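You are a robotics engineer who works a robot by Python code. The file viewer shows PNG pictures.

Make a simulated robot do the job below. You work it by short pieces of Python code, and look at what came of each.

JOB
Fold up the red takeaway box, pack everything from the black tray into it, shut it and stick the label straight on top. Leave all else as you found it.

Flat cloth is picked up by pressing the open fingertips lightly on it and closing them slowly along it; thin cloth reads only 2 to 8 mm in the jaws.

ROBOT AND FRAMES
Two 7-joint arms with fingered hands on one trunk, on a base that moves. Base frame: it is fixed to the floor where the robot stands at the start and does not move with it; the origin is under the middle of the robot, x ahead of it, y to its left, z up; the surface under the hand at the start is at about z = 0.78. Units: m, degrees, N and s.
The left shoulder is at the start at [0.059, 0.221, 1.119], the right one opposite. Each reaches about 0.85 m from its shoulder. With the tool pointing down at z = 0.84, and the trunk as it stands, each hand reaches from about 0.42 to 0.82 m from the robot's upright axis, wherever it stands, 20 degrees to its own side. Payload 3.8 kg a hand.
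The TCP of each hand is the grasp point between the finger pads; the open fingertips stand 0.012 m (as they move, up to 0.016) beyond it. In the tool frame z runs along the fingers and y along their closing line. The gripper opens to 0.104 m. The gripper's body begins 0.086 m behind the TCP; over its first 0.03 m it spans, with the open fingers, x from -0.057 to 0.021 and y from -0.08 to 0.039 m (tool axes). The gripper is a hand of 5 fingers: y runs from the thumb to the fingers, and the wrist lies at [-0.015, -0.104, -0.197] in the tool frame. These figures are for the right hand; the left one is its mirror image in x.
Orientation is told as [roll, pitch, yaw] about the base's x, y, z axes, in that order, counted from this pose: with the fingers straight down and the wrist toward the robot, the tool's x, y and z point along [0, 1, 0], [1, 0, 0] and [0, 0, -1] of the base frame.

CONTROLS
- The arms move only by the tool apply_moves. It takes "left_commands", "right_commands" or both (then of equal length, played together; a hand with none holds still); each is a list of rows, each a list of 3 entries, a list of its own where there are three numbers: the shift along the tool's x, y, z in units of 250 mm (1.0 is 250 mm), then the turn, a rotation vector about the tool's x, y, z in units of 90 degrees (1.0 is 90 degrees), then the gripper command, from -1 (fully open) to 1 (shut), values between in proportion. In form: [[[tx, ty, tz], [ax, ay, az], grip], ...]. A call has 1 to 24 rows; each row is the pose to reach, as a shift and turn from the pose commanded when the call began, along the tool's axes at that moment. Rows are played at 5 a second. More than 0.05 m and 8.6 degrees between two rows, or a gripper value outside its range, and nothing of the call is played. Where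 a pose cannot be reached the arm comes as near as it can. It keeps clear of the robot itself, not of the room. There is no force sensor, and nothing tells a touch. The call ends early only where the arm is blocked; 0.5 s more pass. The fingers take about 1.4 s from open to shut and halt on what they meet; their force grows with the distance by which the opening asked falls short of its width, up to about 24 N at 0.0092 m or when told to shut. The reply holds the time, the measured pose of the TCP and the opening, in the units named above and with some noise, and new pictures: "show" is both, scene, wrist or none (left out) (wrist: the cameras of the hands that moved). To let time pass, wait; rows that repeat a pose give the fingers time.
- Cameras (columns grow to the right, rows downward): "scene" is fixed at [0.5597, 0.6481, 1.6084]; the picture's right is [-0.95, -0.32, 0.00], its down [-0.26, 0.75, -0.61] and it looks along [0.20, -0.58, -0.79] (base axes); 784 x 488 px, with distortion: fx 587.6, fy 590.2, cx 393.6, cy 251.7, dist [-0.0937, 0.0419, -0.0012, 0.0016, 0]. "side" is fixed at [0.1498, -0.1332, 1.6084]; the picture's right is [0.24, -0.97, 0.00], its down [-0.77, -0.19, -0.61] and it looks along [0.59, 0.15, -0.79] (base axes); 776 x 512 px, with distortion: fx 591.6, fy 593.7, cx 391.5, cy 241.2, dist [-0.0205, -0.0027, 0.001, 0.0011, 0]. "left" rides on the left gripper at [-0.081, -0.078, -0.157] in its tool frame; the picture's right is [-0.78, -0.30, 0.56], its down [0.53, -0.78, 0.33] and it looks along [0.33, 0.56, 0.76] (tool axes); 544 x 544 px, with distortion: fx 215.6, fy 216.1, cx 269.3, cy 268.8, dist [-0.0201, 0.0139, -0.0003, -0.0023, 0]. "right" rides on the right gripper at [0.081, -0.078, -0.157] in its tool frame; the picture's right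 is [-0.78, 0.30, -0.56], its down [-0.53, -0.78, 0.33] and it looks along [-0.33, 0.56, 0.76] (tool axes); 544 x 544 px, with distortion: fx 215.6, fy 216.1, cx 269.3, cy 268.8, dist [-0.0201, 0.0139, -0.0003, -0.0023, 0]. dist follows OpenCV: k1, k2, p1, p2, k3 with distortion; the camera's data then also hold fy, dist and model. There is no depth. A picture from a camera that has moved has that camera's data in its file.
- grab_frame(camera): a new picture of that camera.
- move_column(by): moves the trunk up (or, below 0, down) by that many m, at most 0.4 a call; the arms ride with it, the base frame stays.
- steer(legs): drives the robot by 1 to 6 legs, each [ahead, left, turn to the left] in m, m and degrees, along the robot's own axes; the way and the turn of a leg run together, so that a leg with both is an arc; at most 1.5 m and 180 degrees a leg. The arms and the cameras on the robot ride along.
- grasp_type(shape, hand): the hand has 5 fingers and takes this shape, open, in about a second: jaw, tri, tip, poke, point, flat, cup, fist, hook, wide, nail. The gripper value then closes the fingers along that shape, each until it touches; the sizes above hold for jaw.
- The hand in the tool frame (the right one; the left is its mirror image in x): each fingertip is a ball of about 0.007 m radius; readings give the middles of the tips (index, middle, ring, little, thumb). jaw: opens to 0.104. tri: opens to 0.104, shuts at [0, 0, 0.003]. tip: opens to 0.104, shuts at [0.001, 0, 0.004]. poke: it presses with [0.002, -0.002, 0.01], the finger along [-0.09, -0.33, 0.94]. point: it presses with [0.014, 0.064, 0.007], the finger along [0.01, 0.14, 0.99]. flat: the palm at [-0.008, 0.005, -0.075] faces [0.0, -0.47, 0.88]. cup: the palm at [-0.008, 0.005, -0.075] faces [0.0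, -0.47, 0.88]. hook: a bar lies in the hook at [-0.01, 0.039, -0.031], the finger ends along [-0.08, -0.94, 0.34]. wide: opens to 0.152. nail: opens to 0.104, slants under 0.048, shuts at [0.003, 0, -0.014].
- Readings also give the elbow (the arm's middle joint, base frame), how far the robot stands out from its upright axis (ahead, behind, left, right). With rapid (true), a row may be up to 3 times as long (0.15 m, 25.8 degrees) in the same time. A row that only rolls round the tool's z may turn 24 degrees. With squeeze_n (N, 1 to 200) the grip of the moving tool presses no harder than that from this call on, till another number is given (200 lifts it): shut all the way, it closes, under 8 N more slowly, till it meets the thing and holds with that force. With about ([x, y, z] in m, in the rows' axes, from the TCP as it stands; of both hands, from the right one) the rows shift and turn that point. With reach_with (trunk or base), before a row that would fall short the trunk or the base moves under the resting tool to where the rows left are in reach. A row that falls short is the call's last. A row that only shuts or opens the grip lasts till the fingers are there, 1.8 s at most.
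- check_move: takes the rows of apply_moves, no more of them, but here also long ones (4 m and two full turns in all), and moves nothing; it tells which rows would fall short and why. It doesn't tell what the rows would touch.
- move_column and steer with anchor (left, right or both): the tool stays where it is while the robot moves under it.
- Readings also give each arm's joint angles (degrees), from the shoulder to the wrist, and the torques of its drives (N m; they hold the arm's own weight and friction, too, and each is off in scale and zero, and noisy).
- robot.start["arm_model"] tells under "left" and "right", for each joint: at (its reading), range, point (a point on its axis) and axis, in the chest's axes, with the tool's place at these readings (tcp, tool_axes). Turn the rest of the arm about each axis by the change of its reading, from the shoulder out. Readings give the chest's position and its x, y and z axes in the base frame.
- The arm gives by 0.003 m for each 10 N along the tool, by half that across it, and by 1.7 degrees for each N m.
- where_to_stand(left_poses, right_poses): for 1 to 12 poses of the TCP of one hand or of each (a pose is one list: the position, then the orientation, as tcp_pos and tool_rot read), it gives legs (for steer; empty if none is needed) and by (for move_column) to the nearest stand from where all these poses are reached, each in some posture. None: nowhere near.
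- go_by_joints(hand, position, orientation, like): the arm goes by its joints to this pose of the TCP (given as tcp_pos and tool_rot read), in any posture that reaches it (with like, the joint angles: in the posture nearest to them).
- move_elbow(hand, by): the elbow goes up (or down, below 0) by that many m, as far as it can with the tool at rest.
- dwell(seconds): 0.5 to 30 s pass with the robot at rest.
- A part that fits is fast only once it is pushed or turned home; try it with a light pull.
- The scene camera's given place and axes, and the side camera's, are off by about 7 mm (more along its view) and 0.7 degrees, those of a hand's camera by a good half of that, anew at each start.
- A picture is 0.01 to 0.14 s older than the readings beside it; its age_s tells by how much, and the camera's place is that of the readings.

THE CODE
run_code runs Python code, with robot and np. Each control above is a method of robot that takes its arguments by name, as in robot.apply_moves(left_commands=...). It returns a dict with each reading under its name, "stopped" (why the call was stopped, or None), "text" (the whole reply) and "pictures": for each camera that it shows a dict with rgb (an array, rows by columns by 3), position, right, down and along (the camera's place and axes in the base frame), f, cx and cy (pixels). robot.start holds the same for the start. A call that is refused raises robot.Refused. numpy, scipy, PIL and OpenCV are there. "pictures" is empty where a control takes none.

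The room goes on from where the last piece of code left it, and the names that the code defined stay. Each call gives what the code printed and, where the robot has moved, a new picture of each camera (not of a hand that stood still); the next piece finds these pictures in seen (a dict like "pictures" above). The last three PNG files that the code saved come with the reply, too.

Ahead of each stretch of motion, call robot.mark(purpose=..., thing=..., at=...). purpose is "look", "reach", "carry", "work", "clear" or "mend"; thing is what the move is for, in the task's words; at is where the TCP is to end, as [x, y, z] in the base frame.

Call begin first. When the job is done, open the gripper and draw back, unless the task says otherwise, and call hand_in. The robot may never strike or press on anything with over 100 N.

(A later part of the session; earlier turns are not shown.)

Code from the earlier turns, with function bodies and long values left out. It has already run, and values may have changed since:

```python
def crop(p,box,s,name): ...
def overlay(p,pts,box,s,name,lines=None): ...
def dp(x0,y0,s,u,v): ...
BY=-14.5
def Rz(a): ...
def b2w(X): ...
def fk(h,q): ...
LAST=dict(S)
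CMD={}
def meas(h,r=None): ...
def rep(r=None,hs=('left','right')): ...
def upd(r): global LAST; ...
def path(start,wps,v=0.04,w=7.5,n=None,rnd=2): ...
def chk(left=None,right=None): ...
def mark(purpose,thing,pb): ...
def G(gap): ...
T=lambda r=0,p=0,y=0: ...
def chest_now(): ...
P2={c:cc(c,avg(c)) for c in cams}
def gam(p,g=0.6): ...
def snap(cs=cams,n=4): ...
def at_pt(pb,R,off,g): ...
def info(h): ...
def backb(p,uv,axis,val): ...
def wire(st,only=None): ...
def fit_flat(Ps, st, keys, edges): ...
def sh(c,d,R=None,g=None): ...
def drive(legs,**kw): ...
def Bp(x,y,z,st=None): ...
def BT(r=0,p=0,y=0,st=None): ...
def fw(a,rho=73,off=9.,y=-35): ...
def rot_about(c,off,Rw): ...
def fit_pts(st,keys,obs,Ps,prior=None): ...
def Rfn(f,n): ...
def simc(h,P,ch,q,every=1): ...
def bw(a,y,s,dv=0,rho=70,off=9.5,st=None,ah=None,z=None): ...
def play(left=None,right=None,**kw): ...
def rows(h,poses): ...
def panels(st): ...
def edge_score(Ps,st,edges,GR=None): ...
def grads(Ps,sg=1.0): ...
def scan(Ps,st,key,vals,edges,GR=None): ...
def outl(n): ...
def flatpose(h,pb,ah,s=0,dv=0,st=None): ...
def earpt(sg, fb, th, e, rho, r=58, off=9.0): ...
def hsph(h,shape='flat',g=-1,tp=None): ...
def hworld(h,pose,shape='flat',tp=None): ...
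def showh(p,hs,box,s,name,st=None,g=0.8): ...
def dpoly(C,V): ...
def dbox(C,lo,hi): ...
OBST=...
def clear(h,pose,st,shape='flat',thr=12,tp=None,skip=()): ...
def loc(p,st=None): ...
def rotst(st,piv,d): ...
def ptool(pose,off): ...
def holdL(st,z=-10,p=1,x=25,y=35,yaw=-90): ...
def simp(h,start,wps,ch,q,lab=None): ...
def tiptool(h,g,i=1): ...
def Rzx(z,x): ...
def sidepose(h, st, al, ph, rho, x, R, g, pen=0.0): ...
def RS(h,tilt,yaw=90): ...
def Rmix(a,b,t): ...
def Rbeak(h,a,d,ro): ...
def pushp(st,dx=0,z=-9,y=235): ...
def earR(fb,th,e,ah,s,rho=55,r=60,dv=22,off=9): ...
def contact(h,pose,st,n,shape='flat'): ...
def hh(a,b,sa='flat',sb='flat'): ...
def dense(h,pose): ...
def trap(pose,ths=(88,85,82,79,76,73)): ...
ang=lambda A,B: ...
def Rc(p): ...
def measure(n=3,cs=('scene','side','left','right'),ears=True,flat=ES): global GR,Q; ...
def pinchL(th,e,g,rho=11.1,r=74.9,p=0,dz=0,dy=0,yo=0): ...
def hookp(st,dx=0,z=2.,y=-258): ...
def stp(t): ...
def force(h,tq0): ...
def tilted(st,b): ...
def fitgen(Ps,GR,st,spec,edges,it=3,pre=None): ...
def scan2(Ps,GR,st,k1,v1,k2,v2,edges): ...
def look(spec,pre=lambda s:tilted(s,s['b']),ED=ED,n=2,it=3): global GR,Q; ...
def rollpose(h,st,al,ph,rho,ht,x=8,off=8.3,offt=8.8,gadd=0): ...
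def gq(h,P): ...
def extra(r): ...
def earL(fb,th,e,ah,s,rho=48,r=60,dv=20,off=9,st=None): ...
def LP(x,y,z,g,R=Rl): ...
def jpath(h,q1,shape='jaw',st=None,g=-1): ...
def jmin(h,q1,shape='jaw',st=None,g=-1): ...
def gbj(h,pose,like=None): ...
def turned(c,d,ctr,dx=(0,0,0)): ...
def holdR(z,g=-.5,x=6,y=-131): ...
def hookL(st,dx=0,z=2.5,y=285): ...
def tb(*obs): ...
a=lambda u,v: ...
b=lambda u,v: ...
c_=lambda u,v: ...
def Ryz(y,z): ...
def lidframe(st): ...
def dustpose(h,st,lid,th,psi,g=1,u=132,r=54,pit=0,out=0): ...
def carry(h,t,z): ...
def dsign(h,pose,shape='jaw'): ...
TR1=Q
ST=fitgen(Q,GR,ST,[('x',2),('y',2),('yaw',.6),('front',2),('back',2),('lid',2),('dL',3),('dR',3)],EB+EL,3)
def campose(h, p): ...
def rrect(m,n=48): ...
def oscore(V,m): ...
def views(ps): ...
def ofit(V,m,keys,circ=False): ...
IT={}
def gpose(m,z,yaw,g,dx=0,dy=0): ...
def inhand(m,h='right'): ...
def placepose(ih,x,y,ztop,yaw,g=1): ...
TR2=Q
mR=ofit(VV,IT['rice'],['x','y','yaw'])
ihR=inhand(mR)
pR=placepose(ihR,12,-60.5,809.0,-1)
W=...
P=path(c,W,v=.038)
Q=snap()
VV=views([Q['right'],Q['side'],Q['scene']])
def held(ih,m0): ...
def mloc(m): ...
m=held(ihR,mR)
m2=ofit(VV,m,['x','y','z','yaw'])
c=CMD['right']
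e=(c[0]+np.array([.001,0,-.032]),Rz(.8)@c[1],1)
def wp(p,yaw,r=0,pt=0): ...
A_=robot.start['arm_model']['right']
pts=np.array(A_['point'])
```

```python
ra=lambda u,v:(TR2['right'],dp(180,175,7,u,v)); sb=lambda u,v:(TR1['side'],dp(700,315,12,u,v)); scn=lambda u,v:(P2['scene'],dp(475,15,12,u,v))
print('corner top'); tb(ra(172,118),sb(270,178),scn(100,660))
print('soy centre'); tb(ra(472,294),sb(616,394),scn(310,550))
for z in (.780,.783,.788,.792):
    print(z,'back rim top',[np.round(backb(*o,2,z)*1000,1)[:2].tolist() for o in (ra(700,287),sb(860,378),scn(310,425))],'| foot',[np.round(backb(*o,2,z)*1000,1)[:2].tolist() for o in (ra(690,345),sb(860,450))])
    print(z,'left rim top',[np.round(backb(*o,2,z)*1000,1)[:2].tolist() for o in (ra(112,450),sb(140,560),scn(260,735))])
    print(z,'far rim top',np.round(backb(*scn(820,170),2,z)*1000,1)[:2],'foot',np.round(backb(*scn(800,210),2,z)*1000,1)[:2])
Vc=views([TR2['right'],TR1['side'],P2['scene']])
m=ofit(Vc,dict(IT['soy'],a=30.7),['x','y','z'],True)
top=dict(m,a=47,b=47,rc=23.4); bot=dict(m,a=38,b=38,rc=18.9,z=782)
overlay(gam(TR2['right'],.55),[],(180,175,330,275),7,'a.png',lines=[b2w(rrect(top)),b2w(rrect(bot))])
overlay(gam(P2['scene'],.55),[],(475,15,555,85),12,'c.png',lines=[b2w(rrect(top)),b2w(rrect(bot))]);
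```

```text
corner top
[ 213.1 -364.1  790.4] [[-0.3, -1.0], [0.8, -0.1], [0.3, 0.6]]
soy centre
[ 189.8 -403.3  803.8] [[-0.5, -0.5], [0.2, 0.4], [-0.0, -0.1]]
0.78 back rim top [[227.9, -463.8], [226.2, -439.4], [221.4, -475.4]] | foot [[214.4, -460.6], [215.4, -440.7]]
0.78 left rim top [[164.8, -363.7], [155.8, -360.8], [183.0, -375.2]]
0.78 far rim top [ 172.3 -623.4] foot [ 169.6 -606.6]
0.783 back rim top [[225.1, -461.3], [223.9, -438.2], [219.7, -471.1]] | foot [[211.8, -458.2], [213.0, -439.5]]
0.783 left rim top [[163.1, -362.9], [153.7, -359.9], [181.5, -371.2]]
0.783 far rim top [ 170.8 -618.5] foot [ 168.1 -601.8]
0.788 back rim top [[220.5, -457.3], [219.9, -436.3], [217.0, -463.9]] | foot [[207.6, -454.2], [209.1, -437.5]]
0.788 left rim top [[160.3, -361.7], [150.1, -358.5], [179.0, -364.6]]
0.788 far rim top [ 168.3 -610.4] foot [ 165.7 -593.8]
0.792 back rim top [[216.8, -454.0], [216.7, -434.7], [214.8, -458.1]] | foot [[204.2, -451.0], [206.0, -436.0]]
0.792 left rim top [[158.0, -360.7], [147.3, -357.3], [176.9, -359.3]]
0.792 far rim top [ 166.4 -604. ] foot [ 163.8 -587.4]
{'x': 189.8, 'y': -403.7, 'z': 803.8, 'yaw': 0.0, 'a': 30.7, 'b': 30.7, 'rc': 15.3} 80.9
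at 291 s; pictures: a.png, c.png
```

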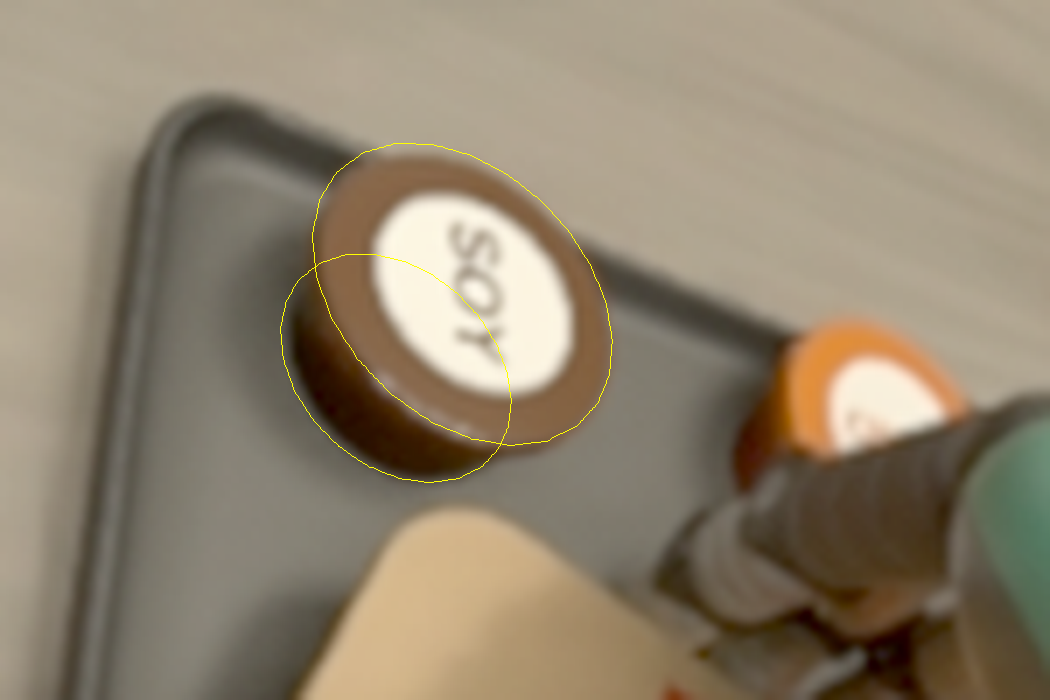

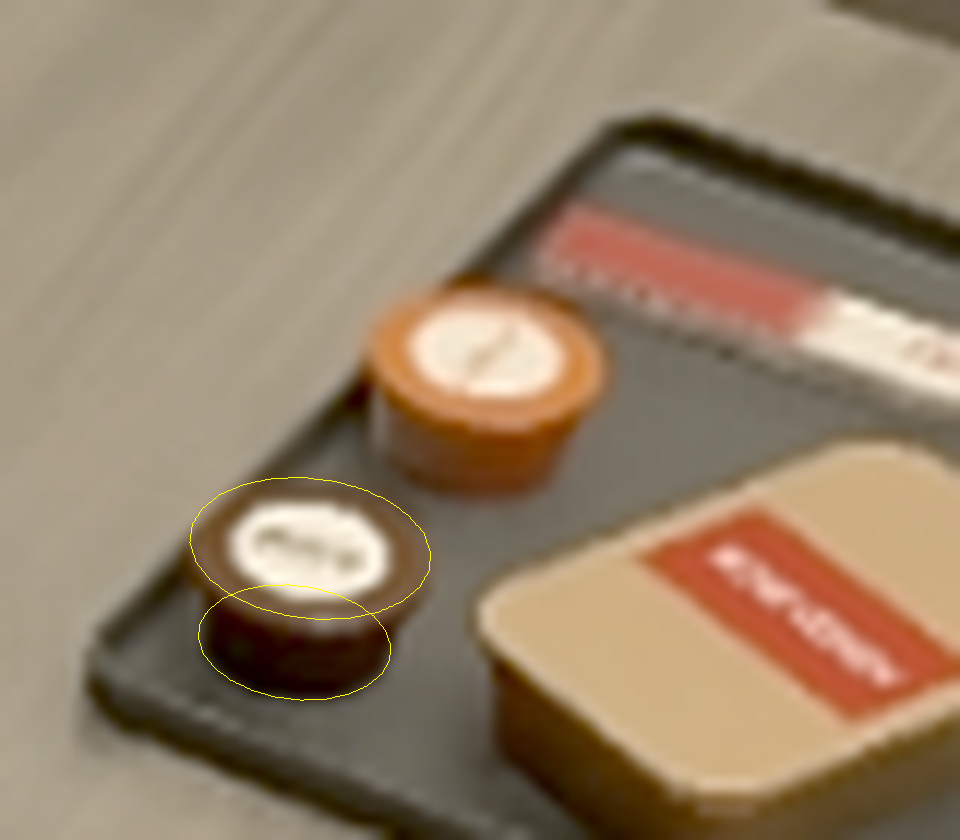

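```python
IT['soy'].update(x=189.8,y=-403.5,z=803.6); IT['chil'].update(z=803.6)
OBST['food']=([0.165,-0.51,0.78],[0.213,-0.38,0.804])
c=CMD['right']
YC=22
Rc_=Rz(YC)@T(0,-3,0)
print(np.round(Rc_,2))
gS=(np.array([.1898,-.4035,.8035]),Rc_,G(.058))
preS=sh(gS,[-.045,0,.07])
W=[sh(c,[0,0,.06]),sh(c,[-.005,-.02,.105]),(np.array([.055,-.26,.905]),T(0,0,8),c[2]),(np.array([.075,-.37,.895]),T(0,-1,16),c[2]),sh(preS,[0,0,0],g=c[2])]
P=[(p,R,c[2]) for p,R,g in path(c,W,v=.042)]
cl=[clear('right',w,ST,'jaw',thr=8,skip=('table','base')) for w in P]; print(len(P),cl,clear('right',sh(preS,[0,0,0],g=-1),ST,'jaw',thr=40),clear('right',gS,ST,'jaw',thr=40))
simp('right',c,W+[gS,sh(gS,[0,-.081,0])],chest_now(),LAST['right_joint angles'])
r=chk(right=P+[gS,sh(gS,[0,-.081,0]),sh(gS,[0,-.081,0.05])])
```

```text
[[-0.37  0.93  0.05]
 [ 0.93  0.37  0.02]
 [ 0.    0.05 -1.  ]]
10 [{}, {}, {}, {}, {}, {}, {}, {}, {}, {}] {} {'table': 'thumb 12', 'tray': 'thumb -3', 'food': 'index 1'}
  r 0 [  62 -122  863] [ 62  22 -56 100  25 -89  53] e0.0/0.0 elb [-0.22 -0.4   0.96] wr [-0.04 -0.14  1.06]
  r 1 [  57 -142  908] [ 64  24 -52 104  29 -94  52] e0.0/0.0 elb [-0.21 -0.41  0.98] wr [-0.05 -0.16  1.1 ]
  r 2 [  55 -260  905] [ 57  44 -42 110  43 -84  37] e0.0/0.0 elb [-0.27 -0.5   0.99] wr [-0.05 -0.29  1.1 ]
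  r 3 [  75 -370  895] [ 52  56 -34 102  59 -70  14] e0.0/0.0 elb [-0.31 -0.55  1.01] wr [-0.02 -0.41  1.09]
  r 4 [ 145 -404  874] [ 59  47 -36  79  64 -64  -8] e0.0/0.0 elb [-0.27 -0.52  1.  ] wr [ 0.04 -0.46  1.06]
  r 5 [ 190 -404  804] [ 62  36 -38  58  64 -56 -20] e0.0/0.0 elb [-0.24 -0.47  0.99] wr [ 0.09 -0.46  0.99]
  r 6 [ 190 -485  804] [ 66  37 -35  43  71 -57 -36] e0.0/0.0 elb [-0.23 -0.48  1.01] wr [ 0.09 -0.54  0.99]
every row is in reach
right fingertips at the last pose, as now bent (base frame): [[0.719, -0.625, 0.853], [0.721, -0.642, 0.853], [0.723, -0.659, 0.856], [0.724, -0.673, 0.873], [0.615, -0.646, 0.849]]
at 291 s; pictures: scene, side
```

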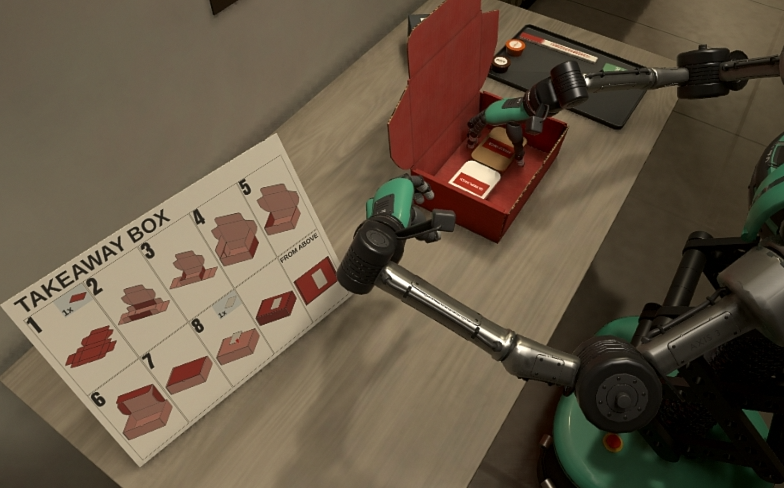

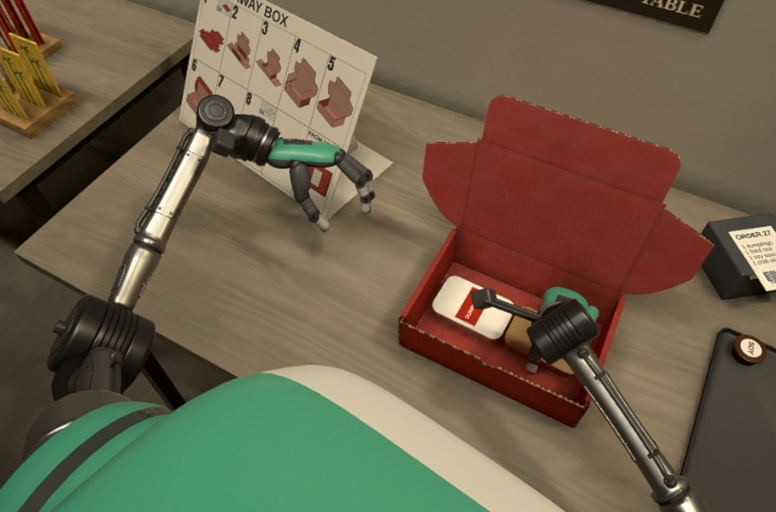

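```python
gS=(np.array([.1898,-.4035,.8012]),Rc_,G(.058))
mark('reach','soy cup',gS[0]); play(right=P)
upd(robot.grasp_type(shape='tri',hand='right')); c=CMD['right']; CMD['right']=(c[0],c[1],-1); rep(); info('right')
Q=snap(); VV=views([Q['side'],Q['scene']]); TR3=Q
IT['riceB']=ofit(VV,dict(mR,x=57,y=-128,z=810,yaw=-1),['x','y','z','yaw']); print(mloc(IT['riceB']))
IT['dumpB']=ofit(VV,IT['dumpB'],['x','y','z','yaw']); print(mloc(IT['dumpB']))
overlay(gam(Q['side'],.8),[],(380,200,660,440),3.5,'b.png',lines=[b2w(rrect(IT[k])) for k in ('riceB','dumpB')]+[b2w(l) for l in wire(ST,None)]);
overlay(gam(Q['right'],.7),[],(100,140,400,440),3,'a.png',lines=[b2w(rrect(IT[k])) for k in ('soy','chil')]);
```

```text
left p [ 32.6 202.6 939.9] rpy [-35.7 -17.7 -43.8] err [-0.1 -0.   0.1] [0. 0. 0.] gap 0.0496 jaw q [47, 46, -10, 72, 108, -90, -32]
right p [ 144.3 -400.6  874.8] rpy [-0.2 -2.9 22.1] err [-0.5  2.9  1.3] [-0.2  0.   0.1] gap 0.0915 jaw q [59, 48, -36, 80, 64, -64, -8]
left p [ 32.6 202.6 939.9] rpy [-35.7 -17.7 -43.8] err [-0.1 -0.   0.1] [0. 0. 0.] gap 0.0496 jaw q [47, 46, -10, 72, 108, -90, -32]
right p [ 144.4 -400.6  874.4] rpy [-0.3 -2.9 22.1] err [-0.4  2.9  0.9] [-0.3 -0.   0.1] gap 0.0985 tri q [59, 47, -36, 80, 64, -64, -8]
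right tips_tool [[8.5, 59.3, 3.3], [-9.2, 59.2, 3.7], [-25.3, -6.6, -49.5], [-36.5, -8.8, -57.0], [-0.5, -59.1, 2.7]] 
   tips [[196.2, -370.4, 874.1], [202.8, -386.8, 873.7], [145.4, -427.2, 923.6], [147.2, -438.5, 931.1], [90.0, -423.2, 868.7]] 
   tq [13.85, 4.15, 6.95, 3.51, 0.05, 0.75, 0.0]
{'x': 58.9, 'y': -127.2, 'z': 806.5, 'yaw': -1.6, 'a': 77.2, 'b': 117.3, 'rc': 16.1} 39.4
[ 12.1 -60.5  25. ]
{'x': 57.5, 'y': -6.4, 'z': 809.3, 'yaw': -1.9, 'a': 77.2, 'b': 116.9, 'rc': 16.6} 44.5
[10.  60.2 27.8]
at 295 s; pictures: scene, right, side, b.png, a.png
```

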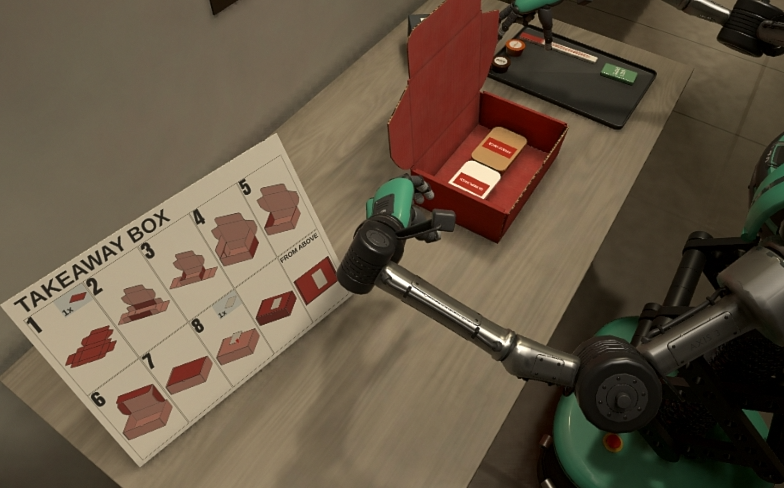

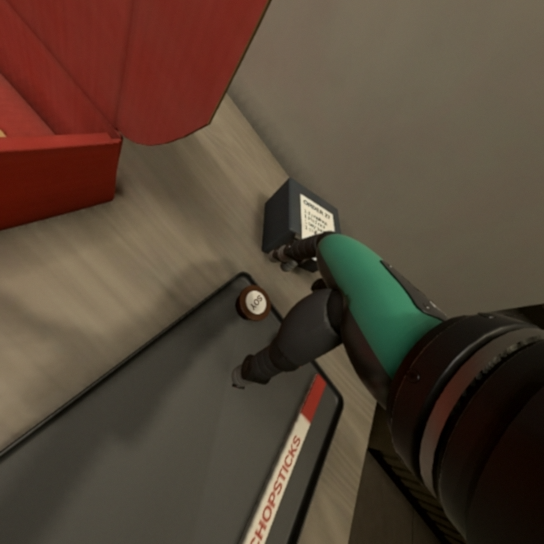

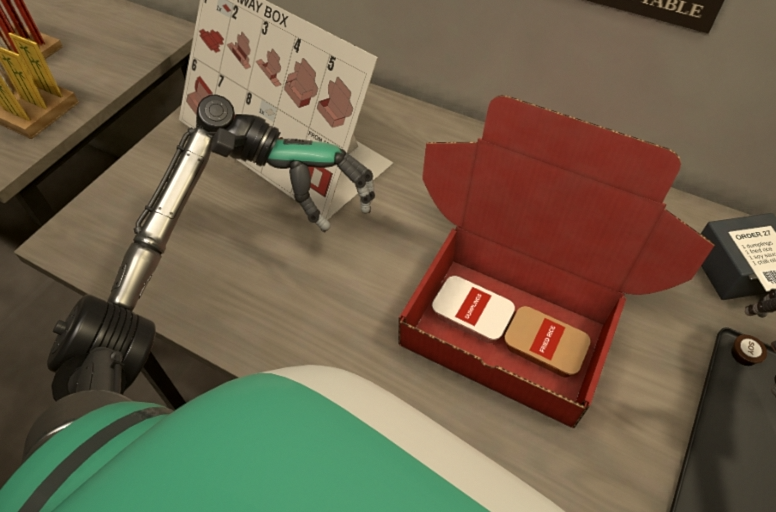

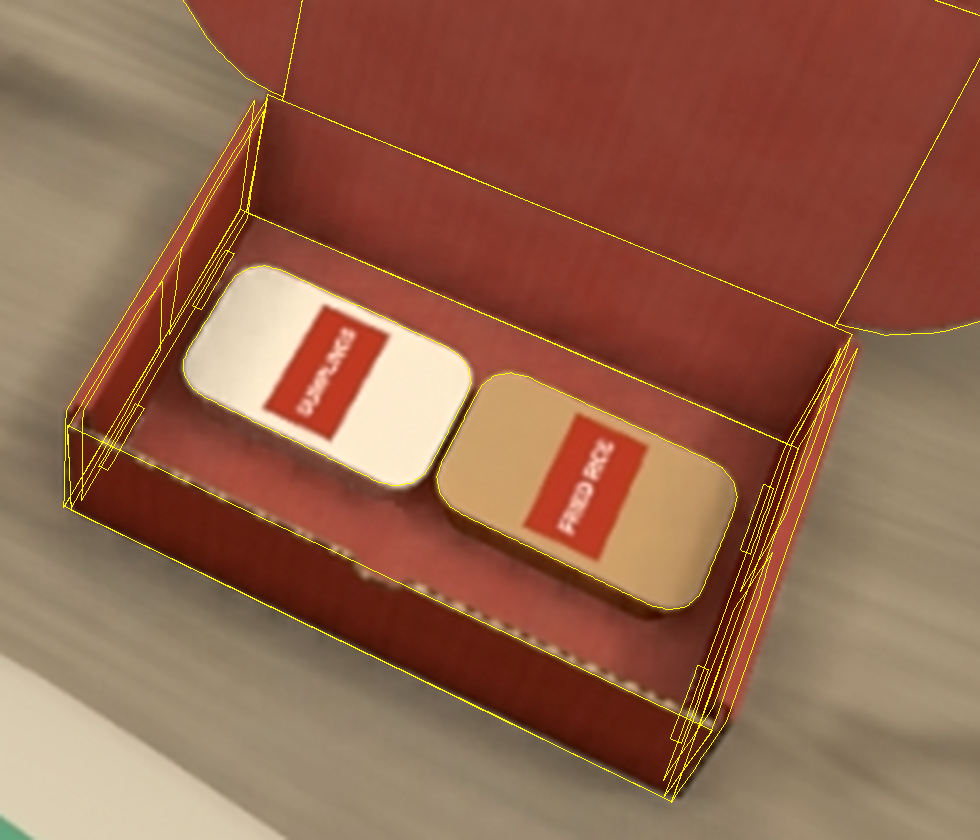

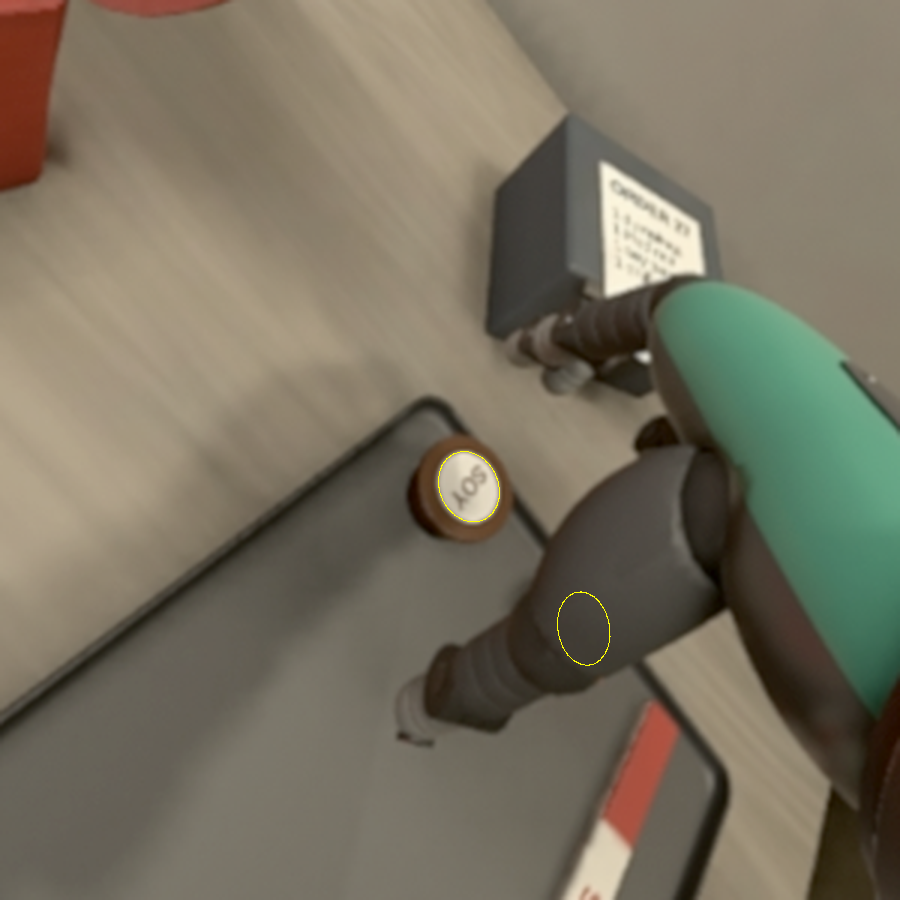

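```python
g=G(.059)
P=[sh(gS,[-.032,-.001,.062],g=g),sh(gS,[-.016,-.001,.048],g=g),sh(gS,[-.004,-.001,.032],g=g),sh(gS,[0,-.001,.016],g=g),sh(gS,[0,-.001,.006],g=g),sh(gS,[0,-.001,.002],g=g)]
play(right=P); info('right')
Q=snap(['right','scene'])
overlay(gam(Q['right'],.7),[],(180,200,380,400),4.5,'a.png',lines=[b2w(rrect(IT[k])) for k in ('soy','chil')]);
```

```text
left p [ 32.6 202.6 939.9] rpy [-35.7 -17.7 -43.8] err [-0.1 -0.   0.1] [0. 0. 0.] gap 0.0496 jaw q [47, 46, -10, 72, 108, -90, -32]
right p [ 189.7 -403.3  803.9] rpy [-0.3 -2.9 22.1] err [-0.1  1.2  0.7] [-0.3 -0.   0.1] gap 0.0586 tri q [62, 36, -38, 58, 63, -56, -20]
right tips_tool [[9.5, 36.6, 4.5], [-9.1, 35.8, 3.7], [-24.3, -6.5, -54.9], [-37.0, -8.4, -62.0], [-0.4, -36.6, 2.6]] 
   tips [[220.2, -380.7, 801.2], [226.5, -398.3, 802.1], [190.2, -429.1, 858.5], [192.8, -441.7, 865.6], [156.1, -417.4, 799.5]] 
   tq [15.04, 3.33, 5.68, 4.61, 0.22, 0.68, 0.02]
at 297 s; pictures: scene, right, side, a.png
```

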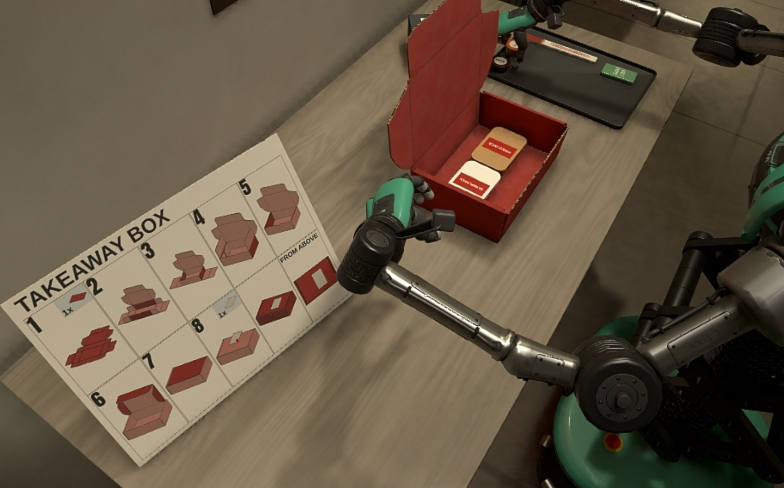

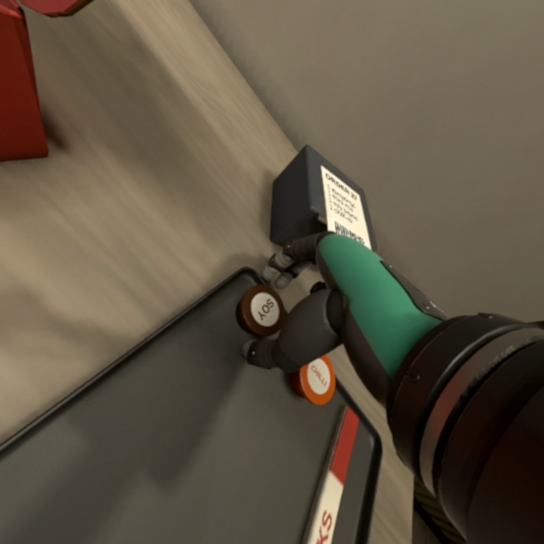

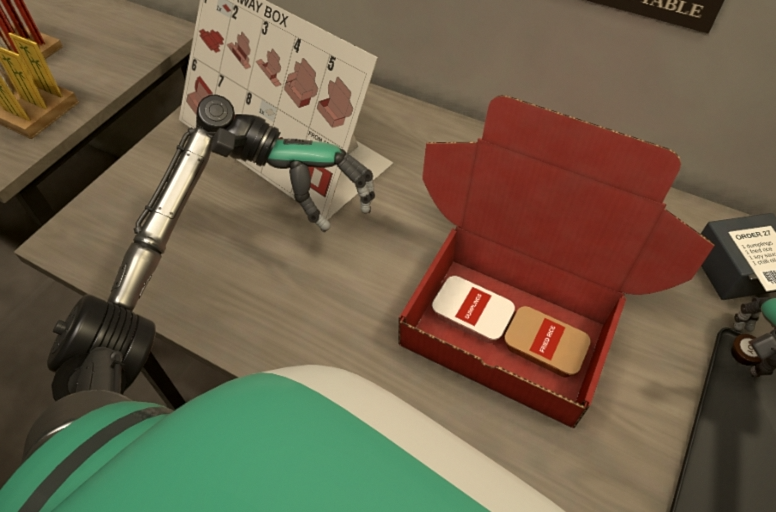

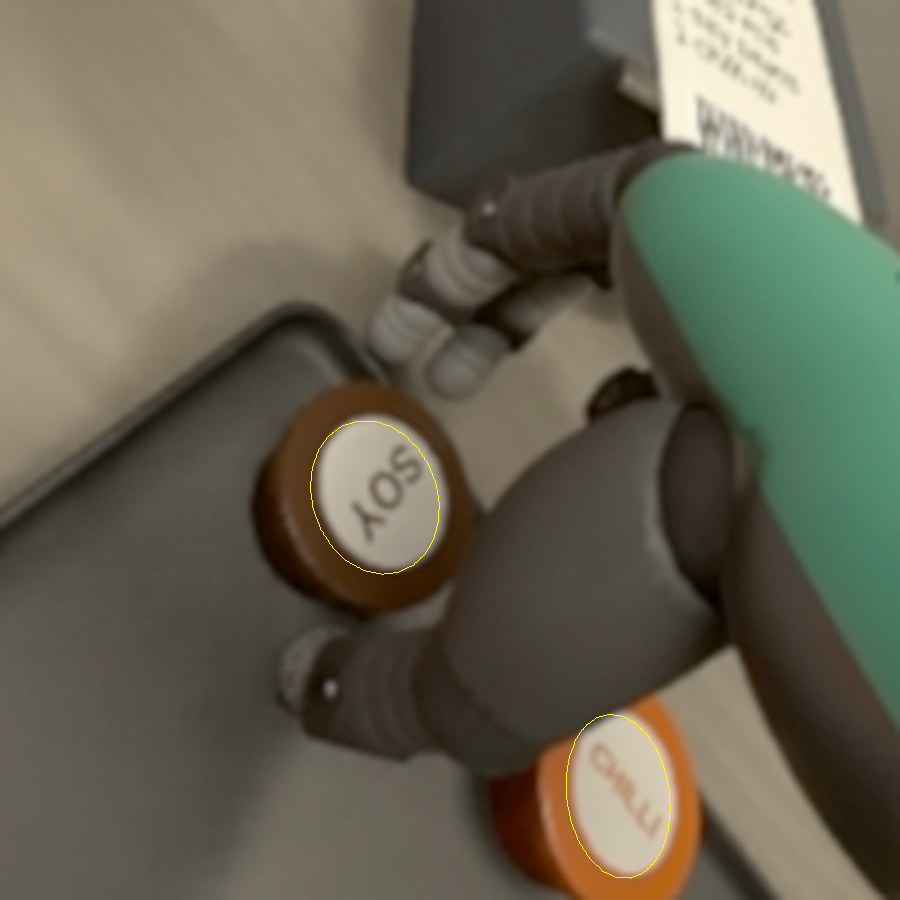

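```python
TR4=Q
c=CMD['right']; e=sh(c,[0.0005,0,-.0032])
play(right=[e,sh(e,[0,0,0],g=1)],squeeze_n=8); info('right'); zS=meas('right')[0][2]
mark('carry','soy cup',Bp(-56,45,20))
play(right=[sh(e,[0,0,.008],g=1),sh(e,[-.002,0,.02],g=1)]); info('right')
Q=snap(['right','scene','side']); VV=views([Q['right'],Q['side']])
mS=ofit(VV,dict(IT['soy'],x=187,z=823),['x','y','z'],True); ihS=inhand(mS); print(np.round(ihS[0]*1000,1),zS)
overlay(gam(Q['right'],.7),[],(180,200,380,400),4.5,'a.png',lines=[b2w(rrect(mS))]);
```

```text
left p [ 32.5 202.9 939.7] rpy [-35.7 -17.7 -43.8] err [-0.2  0.3 -0.1] [0. 0. 0.] gap 0.0496 jaw q [47, 46, -10, 72, 108, -90, -32]
right p [ 191.5 -403.9  802. ] rpy [-0.2 -3.1 22.1] err [1.2 0.6 2. ] [-0.1 -0.2  0.1] gap 0.0418 tri q [62, 36, -38, 57, 63, -56, -20]
right tips_tool [[8.9, 29.7, 4.7], [-9.3, 26.6, 4.6], [-25.1, -7.2, -57.0], [-35.5, -8.2, -64.4], [0.8, -27.3, 3.2]] 
   tips [[215.9, -384.4, 798.9], [219.9, -402.5, 798.9], [191.4, -430.8, 858.6], [194.0, -441.0, 866.0], [166.1, -413.4, 797.3]] 
   tq [13.16, 3.48, 4.66, 3.2, -0.13, 0.18, -0.03]
left p [ 32.8 202.6 939.8] rpy [-35.7 -17.7 -43.8] err [ 0.1 -0.1  0. ] [0. 0. 0.] gap 0.0496 jaw q [47, 46, -10, 72, 108, -90, -32]
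right p [ 188.5 -404.3  819.8] rpy [-0.3 -3.  22. ] err [ 0.2  0.2 -0.2] [-0.3 -0.1 -0. ] gap 0.0401 tri q [63, 37, -38, 60, 63, -58, -18]
right tips_tool [[7.8, 27.7, 4.7], [-9.1, 24.9, 3.7], [-24.6, -5.8, -64.2], [-37.5, -6.3, -69.1], [0.4, -27.4, 3.0]] 
   tips [[211.5, -386.6, 816.5], [215.2, -403.3, 817.5], [189.1, -430.2, 883.7], [193.2, -442.4, 888.7], [163.2, -414.1, 815.4]] 
   tq [15.7, 2.72, 5.77, 4.5, 0.18, 0.7, 0.05]
{'x': 191.6, 'y': -402.6, 'z': 820.3, 'yaw': 0.0, 'a': 30.8, 'b': 30.8, 'rc': 15.4} 38.0
[ 0.4  3.5 -0.3] 0.802
at 300 s; pictures: scene, right, side, a.png
```

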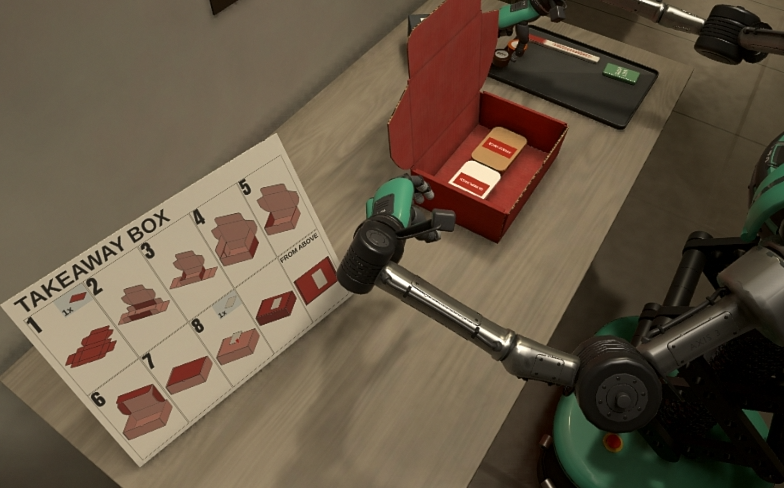

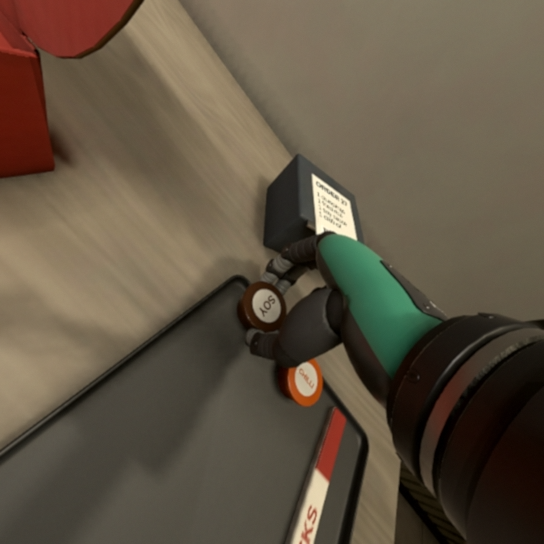

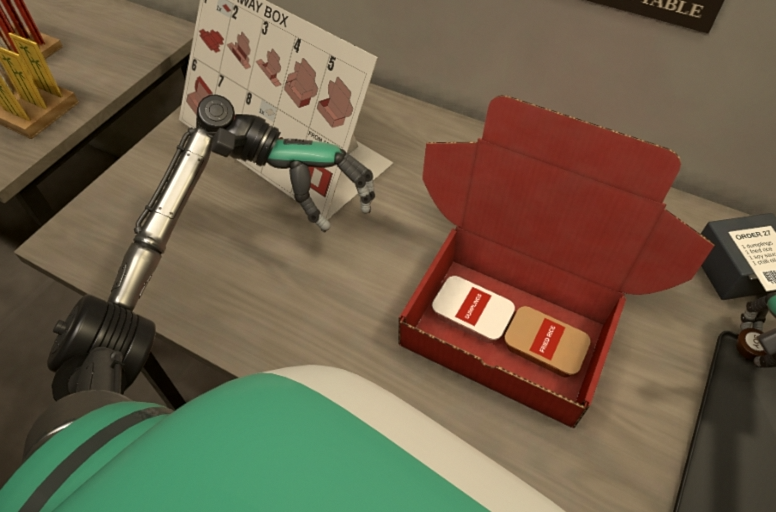

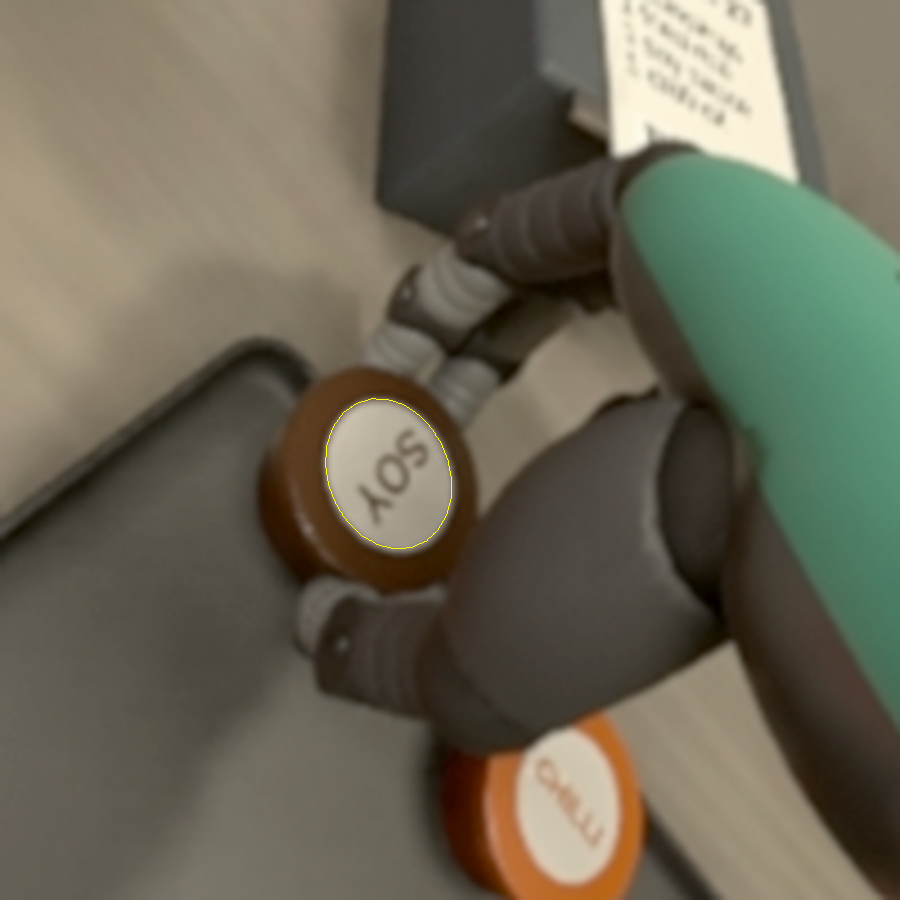

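```python
c=CMD['right']
Rp=Rz(90-YC+ST['yaw'])@Rc_
pS=at_pt(Bp(-56,42,803.6-781.5),Rp,ihS[0],1); print(np.round(loc(pS[0]),1),clear('right',sh(pS,[0,0,0],g=G(.058)),ST,'jaw',thr=25))
W=[sh(c,[-.03,0,.045]),(np.array([.07,-.37,.90]),Rmix(c[1],Rp,.25),1),(np.array([0,-.22,.905]),Rmix(c[1],Rp,.65),1),sh(pS,[.008,-.01,.105]),sh(pS,[.002,0,.06]),sh(pS,[.001,0,.028])]
P=path(c,W,v=.04,w=8); print(len(P)); print([clear('right',w,ST,'jaw',thr=10,skip=('food','tray')) for w in P]); print(np.round([loc(w[0]) for w in P]))
simp('right',c,W,chest_now(),LAST['right_joint angles']); print([hh(CMD['left'],w,'jaw','jaw') for w in P[-5:]])
```

```text
[-55.6  38.5  21.6] {'base': 'thumb 8', 'front': 'index 22', 'table': 'thumb 11'}
14
[{}, {}, {}, {}, {}, {}, {}, {}, {}, {}, {}, {}, {}, {}]
[[ 120. -336.   71.]
 [  88. -327.   93.]
 [  54. -313.  107.]
 [  25. -287.  115.]
 [   3. -254.  120.]
 [ -15. -219.  121.]
 [ -29. -181.  122.]
 [ -39. -143.  123.]
 [ -45. -103.  124.]
 [ -47.  -63.  125.]
 [ -47.  -24.  124.]
 [ -48.   16.  119.]
 [ -52.   36.   89.]
 [ -55.   39.   50.]]
  r 0 [ 158 -404  865] [ 60  44 -36  74  64 -64 -11] e0.0/0.0 elb [-0.26 -0.5   1.  ] wr [ 0.06 -0.46  1.06]
  r 1 [  70 -370  900] [ 51  56 -30  95  78 -69 -18] e0.0/0.0 elb [-0.31 -0.55  1.01] wr [-0.01 -0.45  1.09]
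  r 2 [   0 -220  905] [ 54  47 -37 107  81 -75 -24] e0.0/0.0 elb [-0.28 -0.51  0.98] wr [-0.03 -0.33  1.1 ]
  r 3 [  0 -38 908] [ 68  18 -51  87  79 -80 -35] e0.0/0.0 elb [-0.2  -0.38  0.99] wr [ 0.01 -0.15  1.1 ]
  r 4 [ -6 -28 863] [ 64  17 -53  87  77 -76 -37] e0.0/0.0 elb [-0.21 -0.38  0.97] wr [ 0.01 -0.14  1.05]
  r 5 [ -7 -28 831] [ 61  17 -54  86  75 -73 -39] e0.0/0.0 elb [-0.21 -0.38  0.96] wr [ 0.01 -0.14  1.02]
[257, 216, 178, 164, 172]
at 300 s; pictures: none, as the robot has not moved
```

```python
mark('carry','soy cup',pS[0]); play(right=P)
Q=snap(); VV=views([Q['right'],Q['side'],Q['scene']])
m=held(ihS,mS); print(mloc(m)); m2=ofit(VV[:1],m,['x','y'],True); print(mloc(m2))
Ls=[b2w(rrect(dict(m,a=46,b=46,rc=22.9))),b2w(rrect(m))]+[b2w(rrect(IT[k])) for k in ('riceB','dumpB')]
overlay(gam(Q['right'],.7),[],(100,100,420,420),3,'a.png',lines=Ls+[b2w(l) for l in wire(ST,None)])
overlay(gam(Q['scene'],.7),[],(420,60,600,240),5,'b.png',lines=Ls);
```

```text
left p [ 32.8 202.6 939.8] rpy [-35.7 -17.7 -43.8] err [ 0.1 -0.1  0. ] [0. 0. 0.] gap 0.0496 jaw q [47, 46, -9, 72, 108, -90, -32]
right p [ -5.7 -30.  830.1] rpy [ 0.2 -2.7 90.1] err [ 1.5 -2.2 -1. ] [-0.3  0.2  0.4] gap 0.04 tri q [62, 17, -55, 85, 76, -74, -40]
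[-53.5  39.8  49.1]
{'x': -5.9, 'y': -28.4, 'z': 830.6, 'yaw': 68.1, 'a': 30.8, 'b': 30.8, 'rc': 15.4} 21.1
[-53.3  37.9  49.1]
at 303 s; pictures: scene, right, side, a.png, b.png
```

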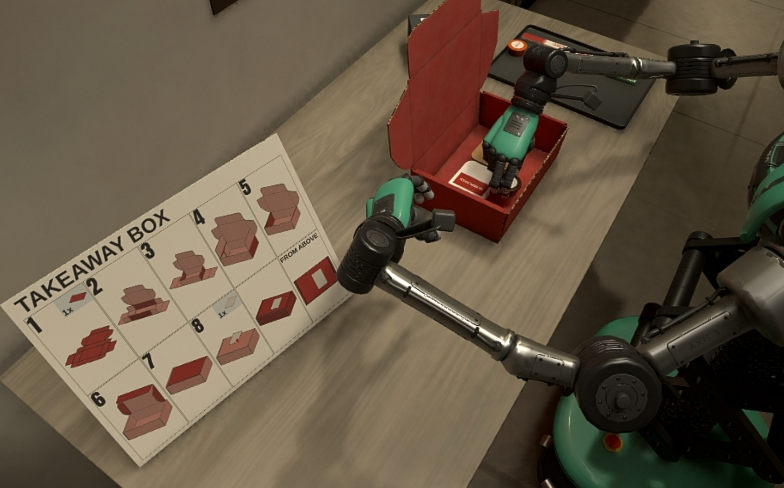

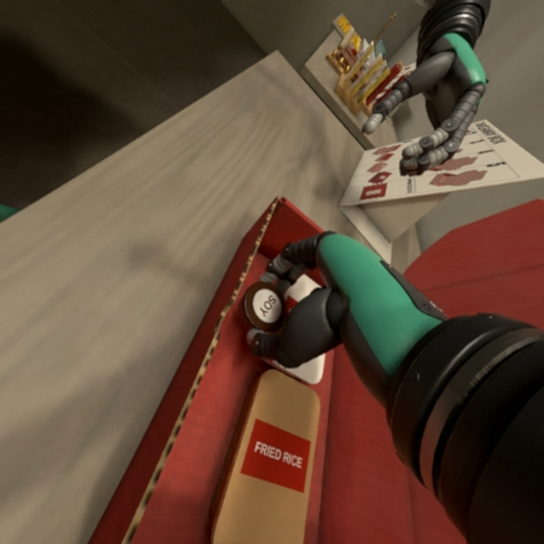

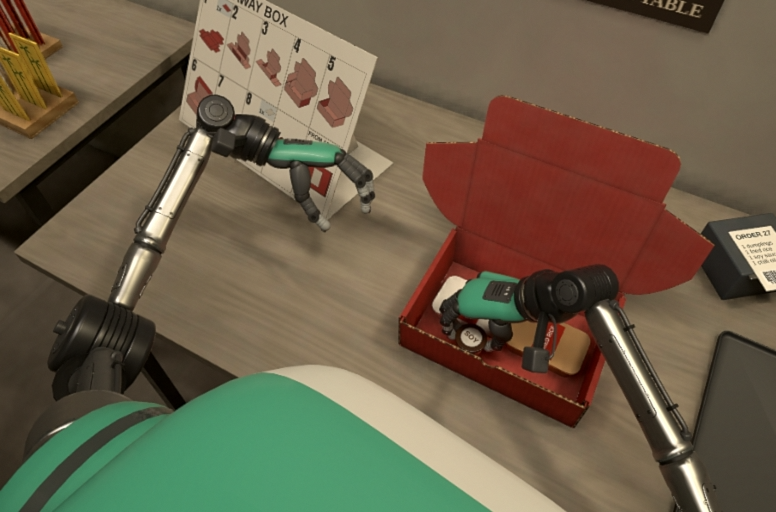

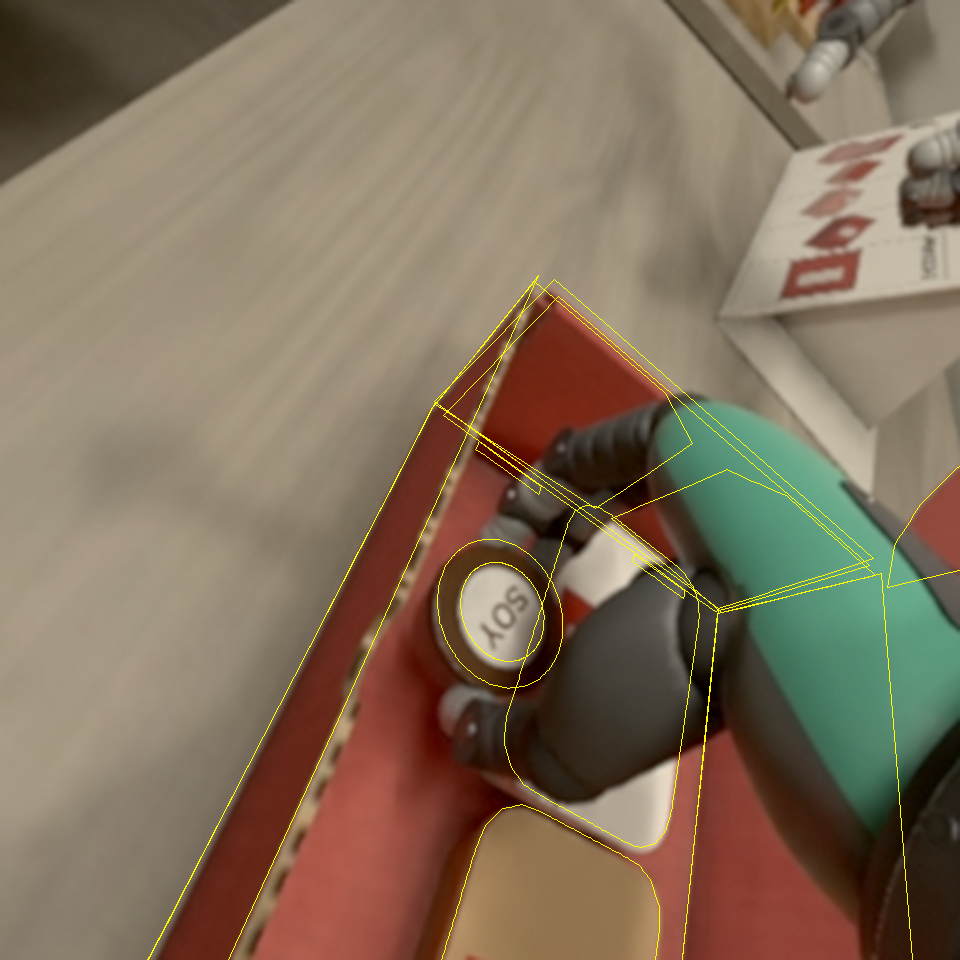

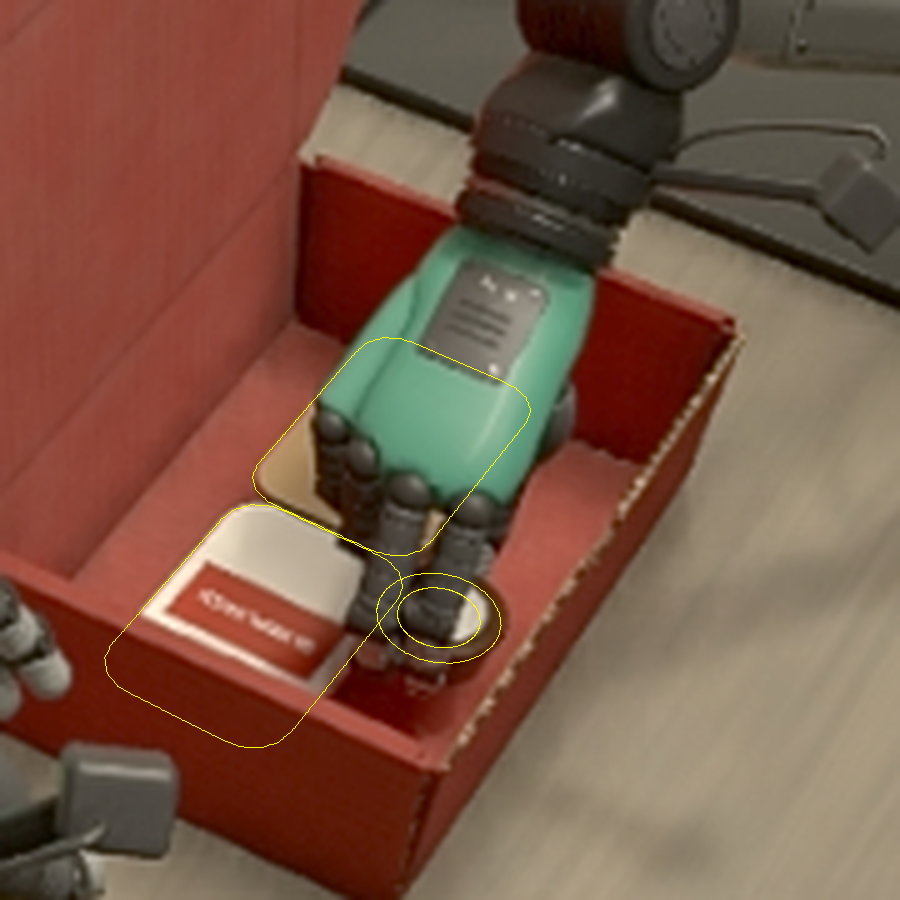

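```python
c=CMD['right']; e=sh(c,[-.0025,0,-.0285])
play(right=[sh(c,[-.003,0,-.012]),sh(c,[-.003,0,-.023]),e])
mark('clear','soy cup',e[0]+[0,0,.1])
g=G(.060)
play(right=[sh(e,[0,0,0],g=g)])
if LAST['right_finger_gap']<.054: upd(robot.dwell(seconds=.5))
c=CMD['right']
gC=(np.array([.186,-.484,.803]),Rc_,g); preC=sh(gC,[-.025,0.005,.05])
W=[sh(c,[0,0,.06]),sh(c,[.005,-.02,.105]),(np.array([.02,-.24,.905]),Rmix(c[1],Rc_,.45),g),(np.array([.09,-.42,.89]),Rmix(c[1],Rc_,.85),g),preC]
P=path(c,W,v=.045,w=8); cl=[clear('right',w,ST,'jaw',thr=8,skip=('table','base','food')) for w in P]; print(len(P),cl)
if not any(cl):
    mark('reach','chilli oil cup',gC[0]); play(right=P)
    Q=snap(); TR5=Q; VV=views([Q['right'],Q['scene']])
    IT['chil']=ofit(VV,dict(IT['chil'],x=186),['x','y'],True)
    IT['soyB']=ofit(views([Q['side'],Q['scene']]),dict(m,x=-8,y=-28,z=803.6),['x','y','z'],True); print(mloc(IT['soyB']))
    overlay(gam(Q['right'],.7),[],(180,200,380,400),4.5,'a.png',lines=[b2w(rrect(IT['chil']))])
    overlay(gam(Q['side'],.8),[],(380,200,660,440),3.5,'b.png',lines=[b2w(rrect(IT[k])) for k in ('riceB','dumpB','soyB')]+[b2w(l) for l in wire(ST,None)]);
```

```text
left p [ 32.6 202.7 939.8] rpy [-35.7 -17.7 -43.8] err [-0.1  0.1  0. ] [0. 0. 0.] gap 0.0496 jaw q [47, 46, -9, 72, 108, -90, -32]
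right p [ -9.5 -27.8 803. ] rpy [ 0.2 -2.7 90. ] err [0.2 0.  0.4] [-0.3  0.2  0.3] gap 0.039 tri q [60, 18, -57, 84, 75, -70, -41]
left p [ 32.6 202.7 939.9] rpy [-35.7 -17.7 -43.8] err [-0.1  0.1  0.1] [0. 0. 0.] gap 0.0496 jaw q [47, 46, -9, 72, 108, -90, -32]
right p [ -9.5 -27.7 803.1] rpy [ 0.2 -2.7 89.9] err [0.2 0.1 0.5] [-0.3  0.2  0.2] gap 0.0602 tri q [60, 18, -57, 84, 75, -70, -41]
13 [{}, {}, {}, {}, {}, {}, {}, {}, {}, {}, {}, {}, {}]
left p [ 33.2 202.7 939.5] rpy [-35.7 -17.6 -43.8] err [ 0.5  0.  -0.3] [ 0.1  0.1 -0. ] gap 0.0496 jaw q [47, 46, -10, 72, 108, -90, -33]
right p [ 163.9 -476.5  857.2] rpy [ 0.4 -2.8 22.4] err [2.9 2.5 4.2] [0.3 0.3 0.4] gap 0.0606 tri q [62, 46, -33, 62, 70, -64, -25]
{'x': 183.8, 'y': -487.6, 'z': 803.6, 'yaw': 0.0, 'a': 30.6, 'b': 30.6, 'rc': 15.3} 38.3
{'x': -11.2, 'y': -26.6, 'z': 804.1, 'yaw': 68.1, 'a': 30.8, 'b': 30.8, 'rc': 15.4} 47.0
[-58.6  39.7  22.6]
at 309 s; pictures: scene, right, side, a.png, b.png
```

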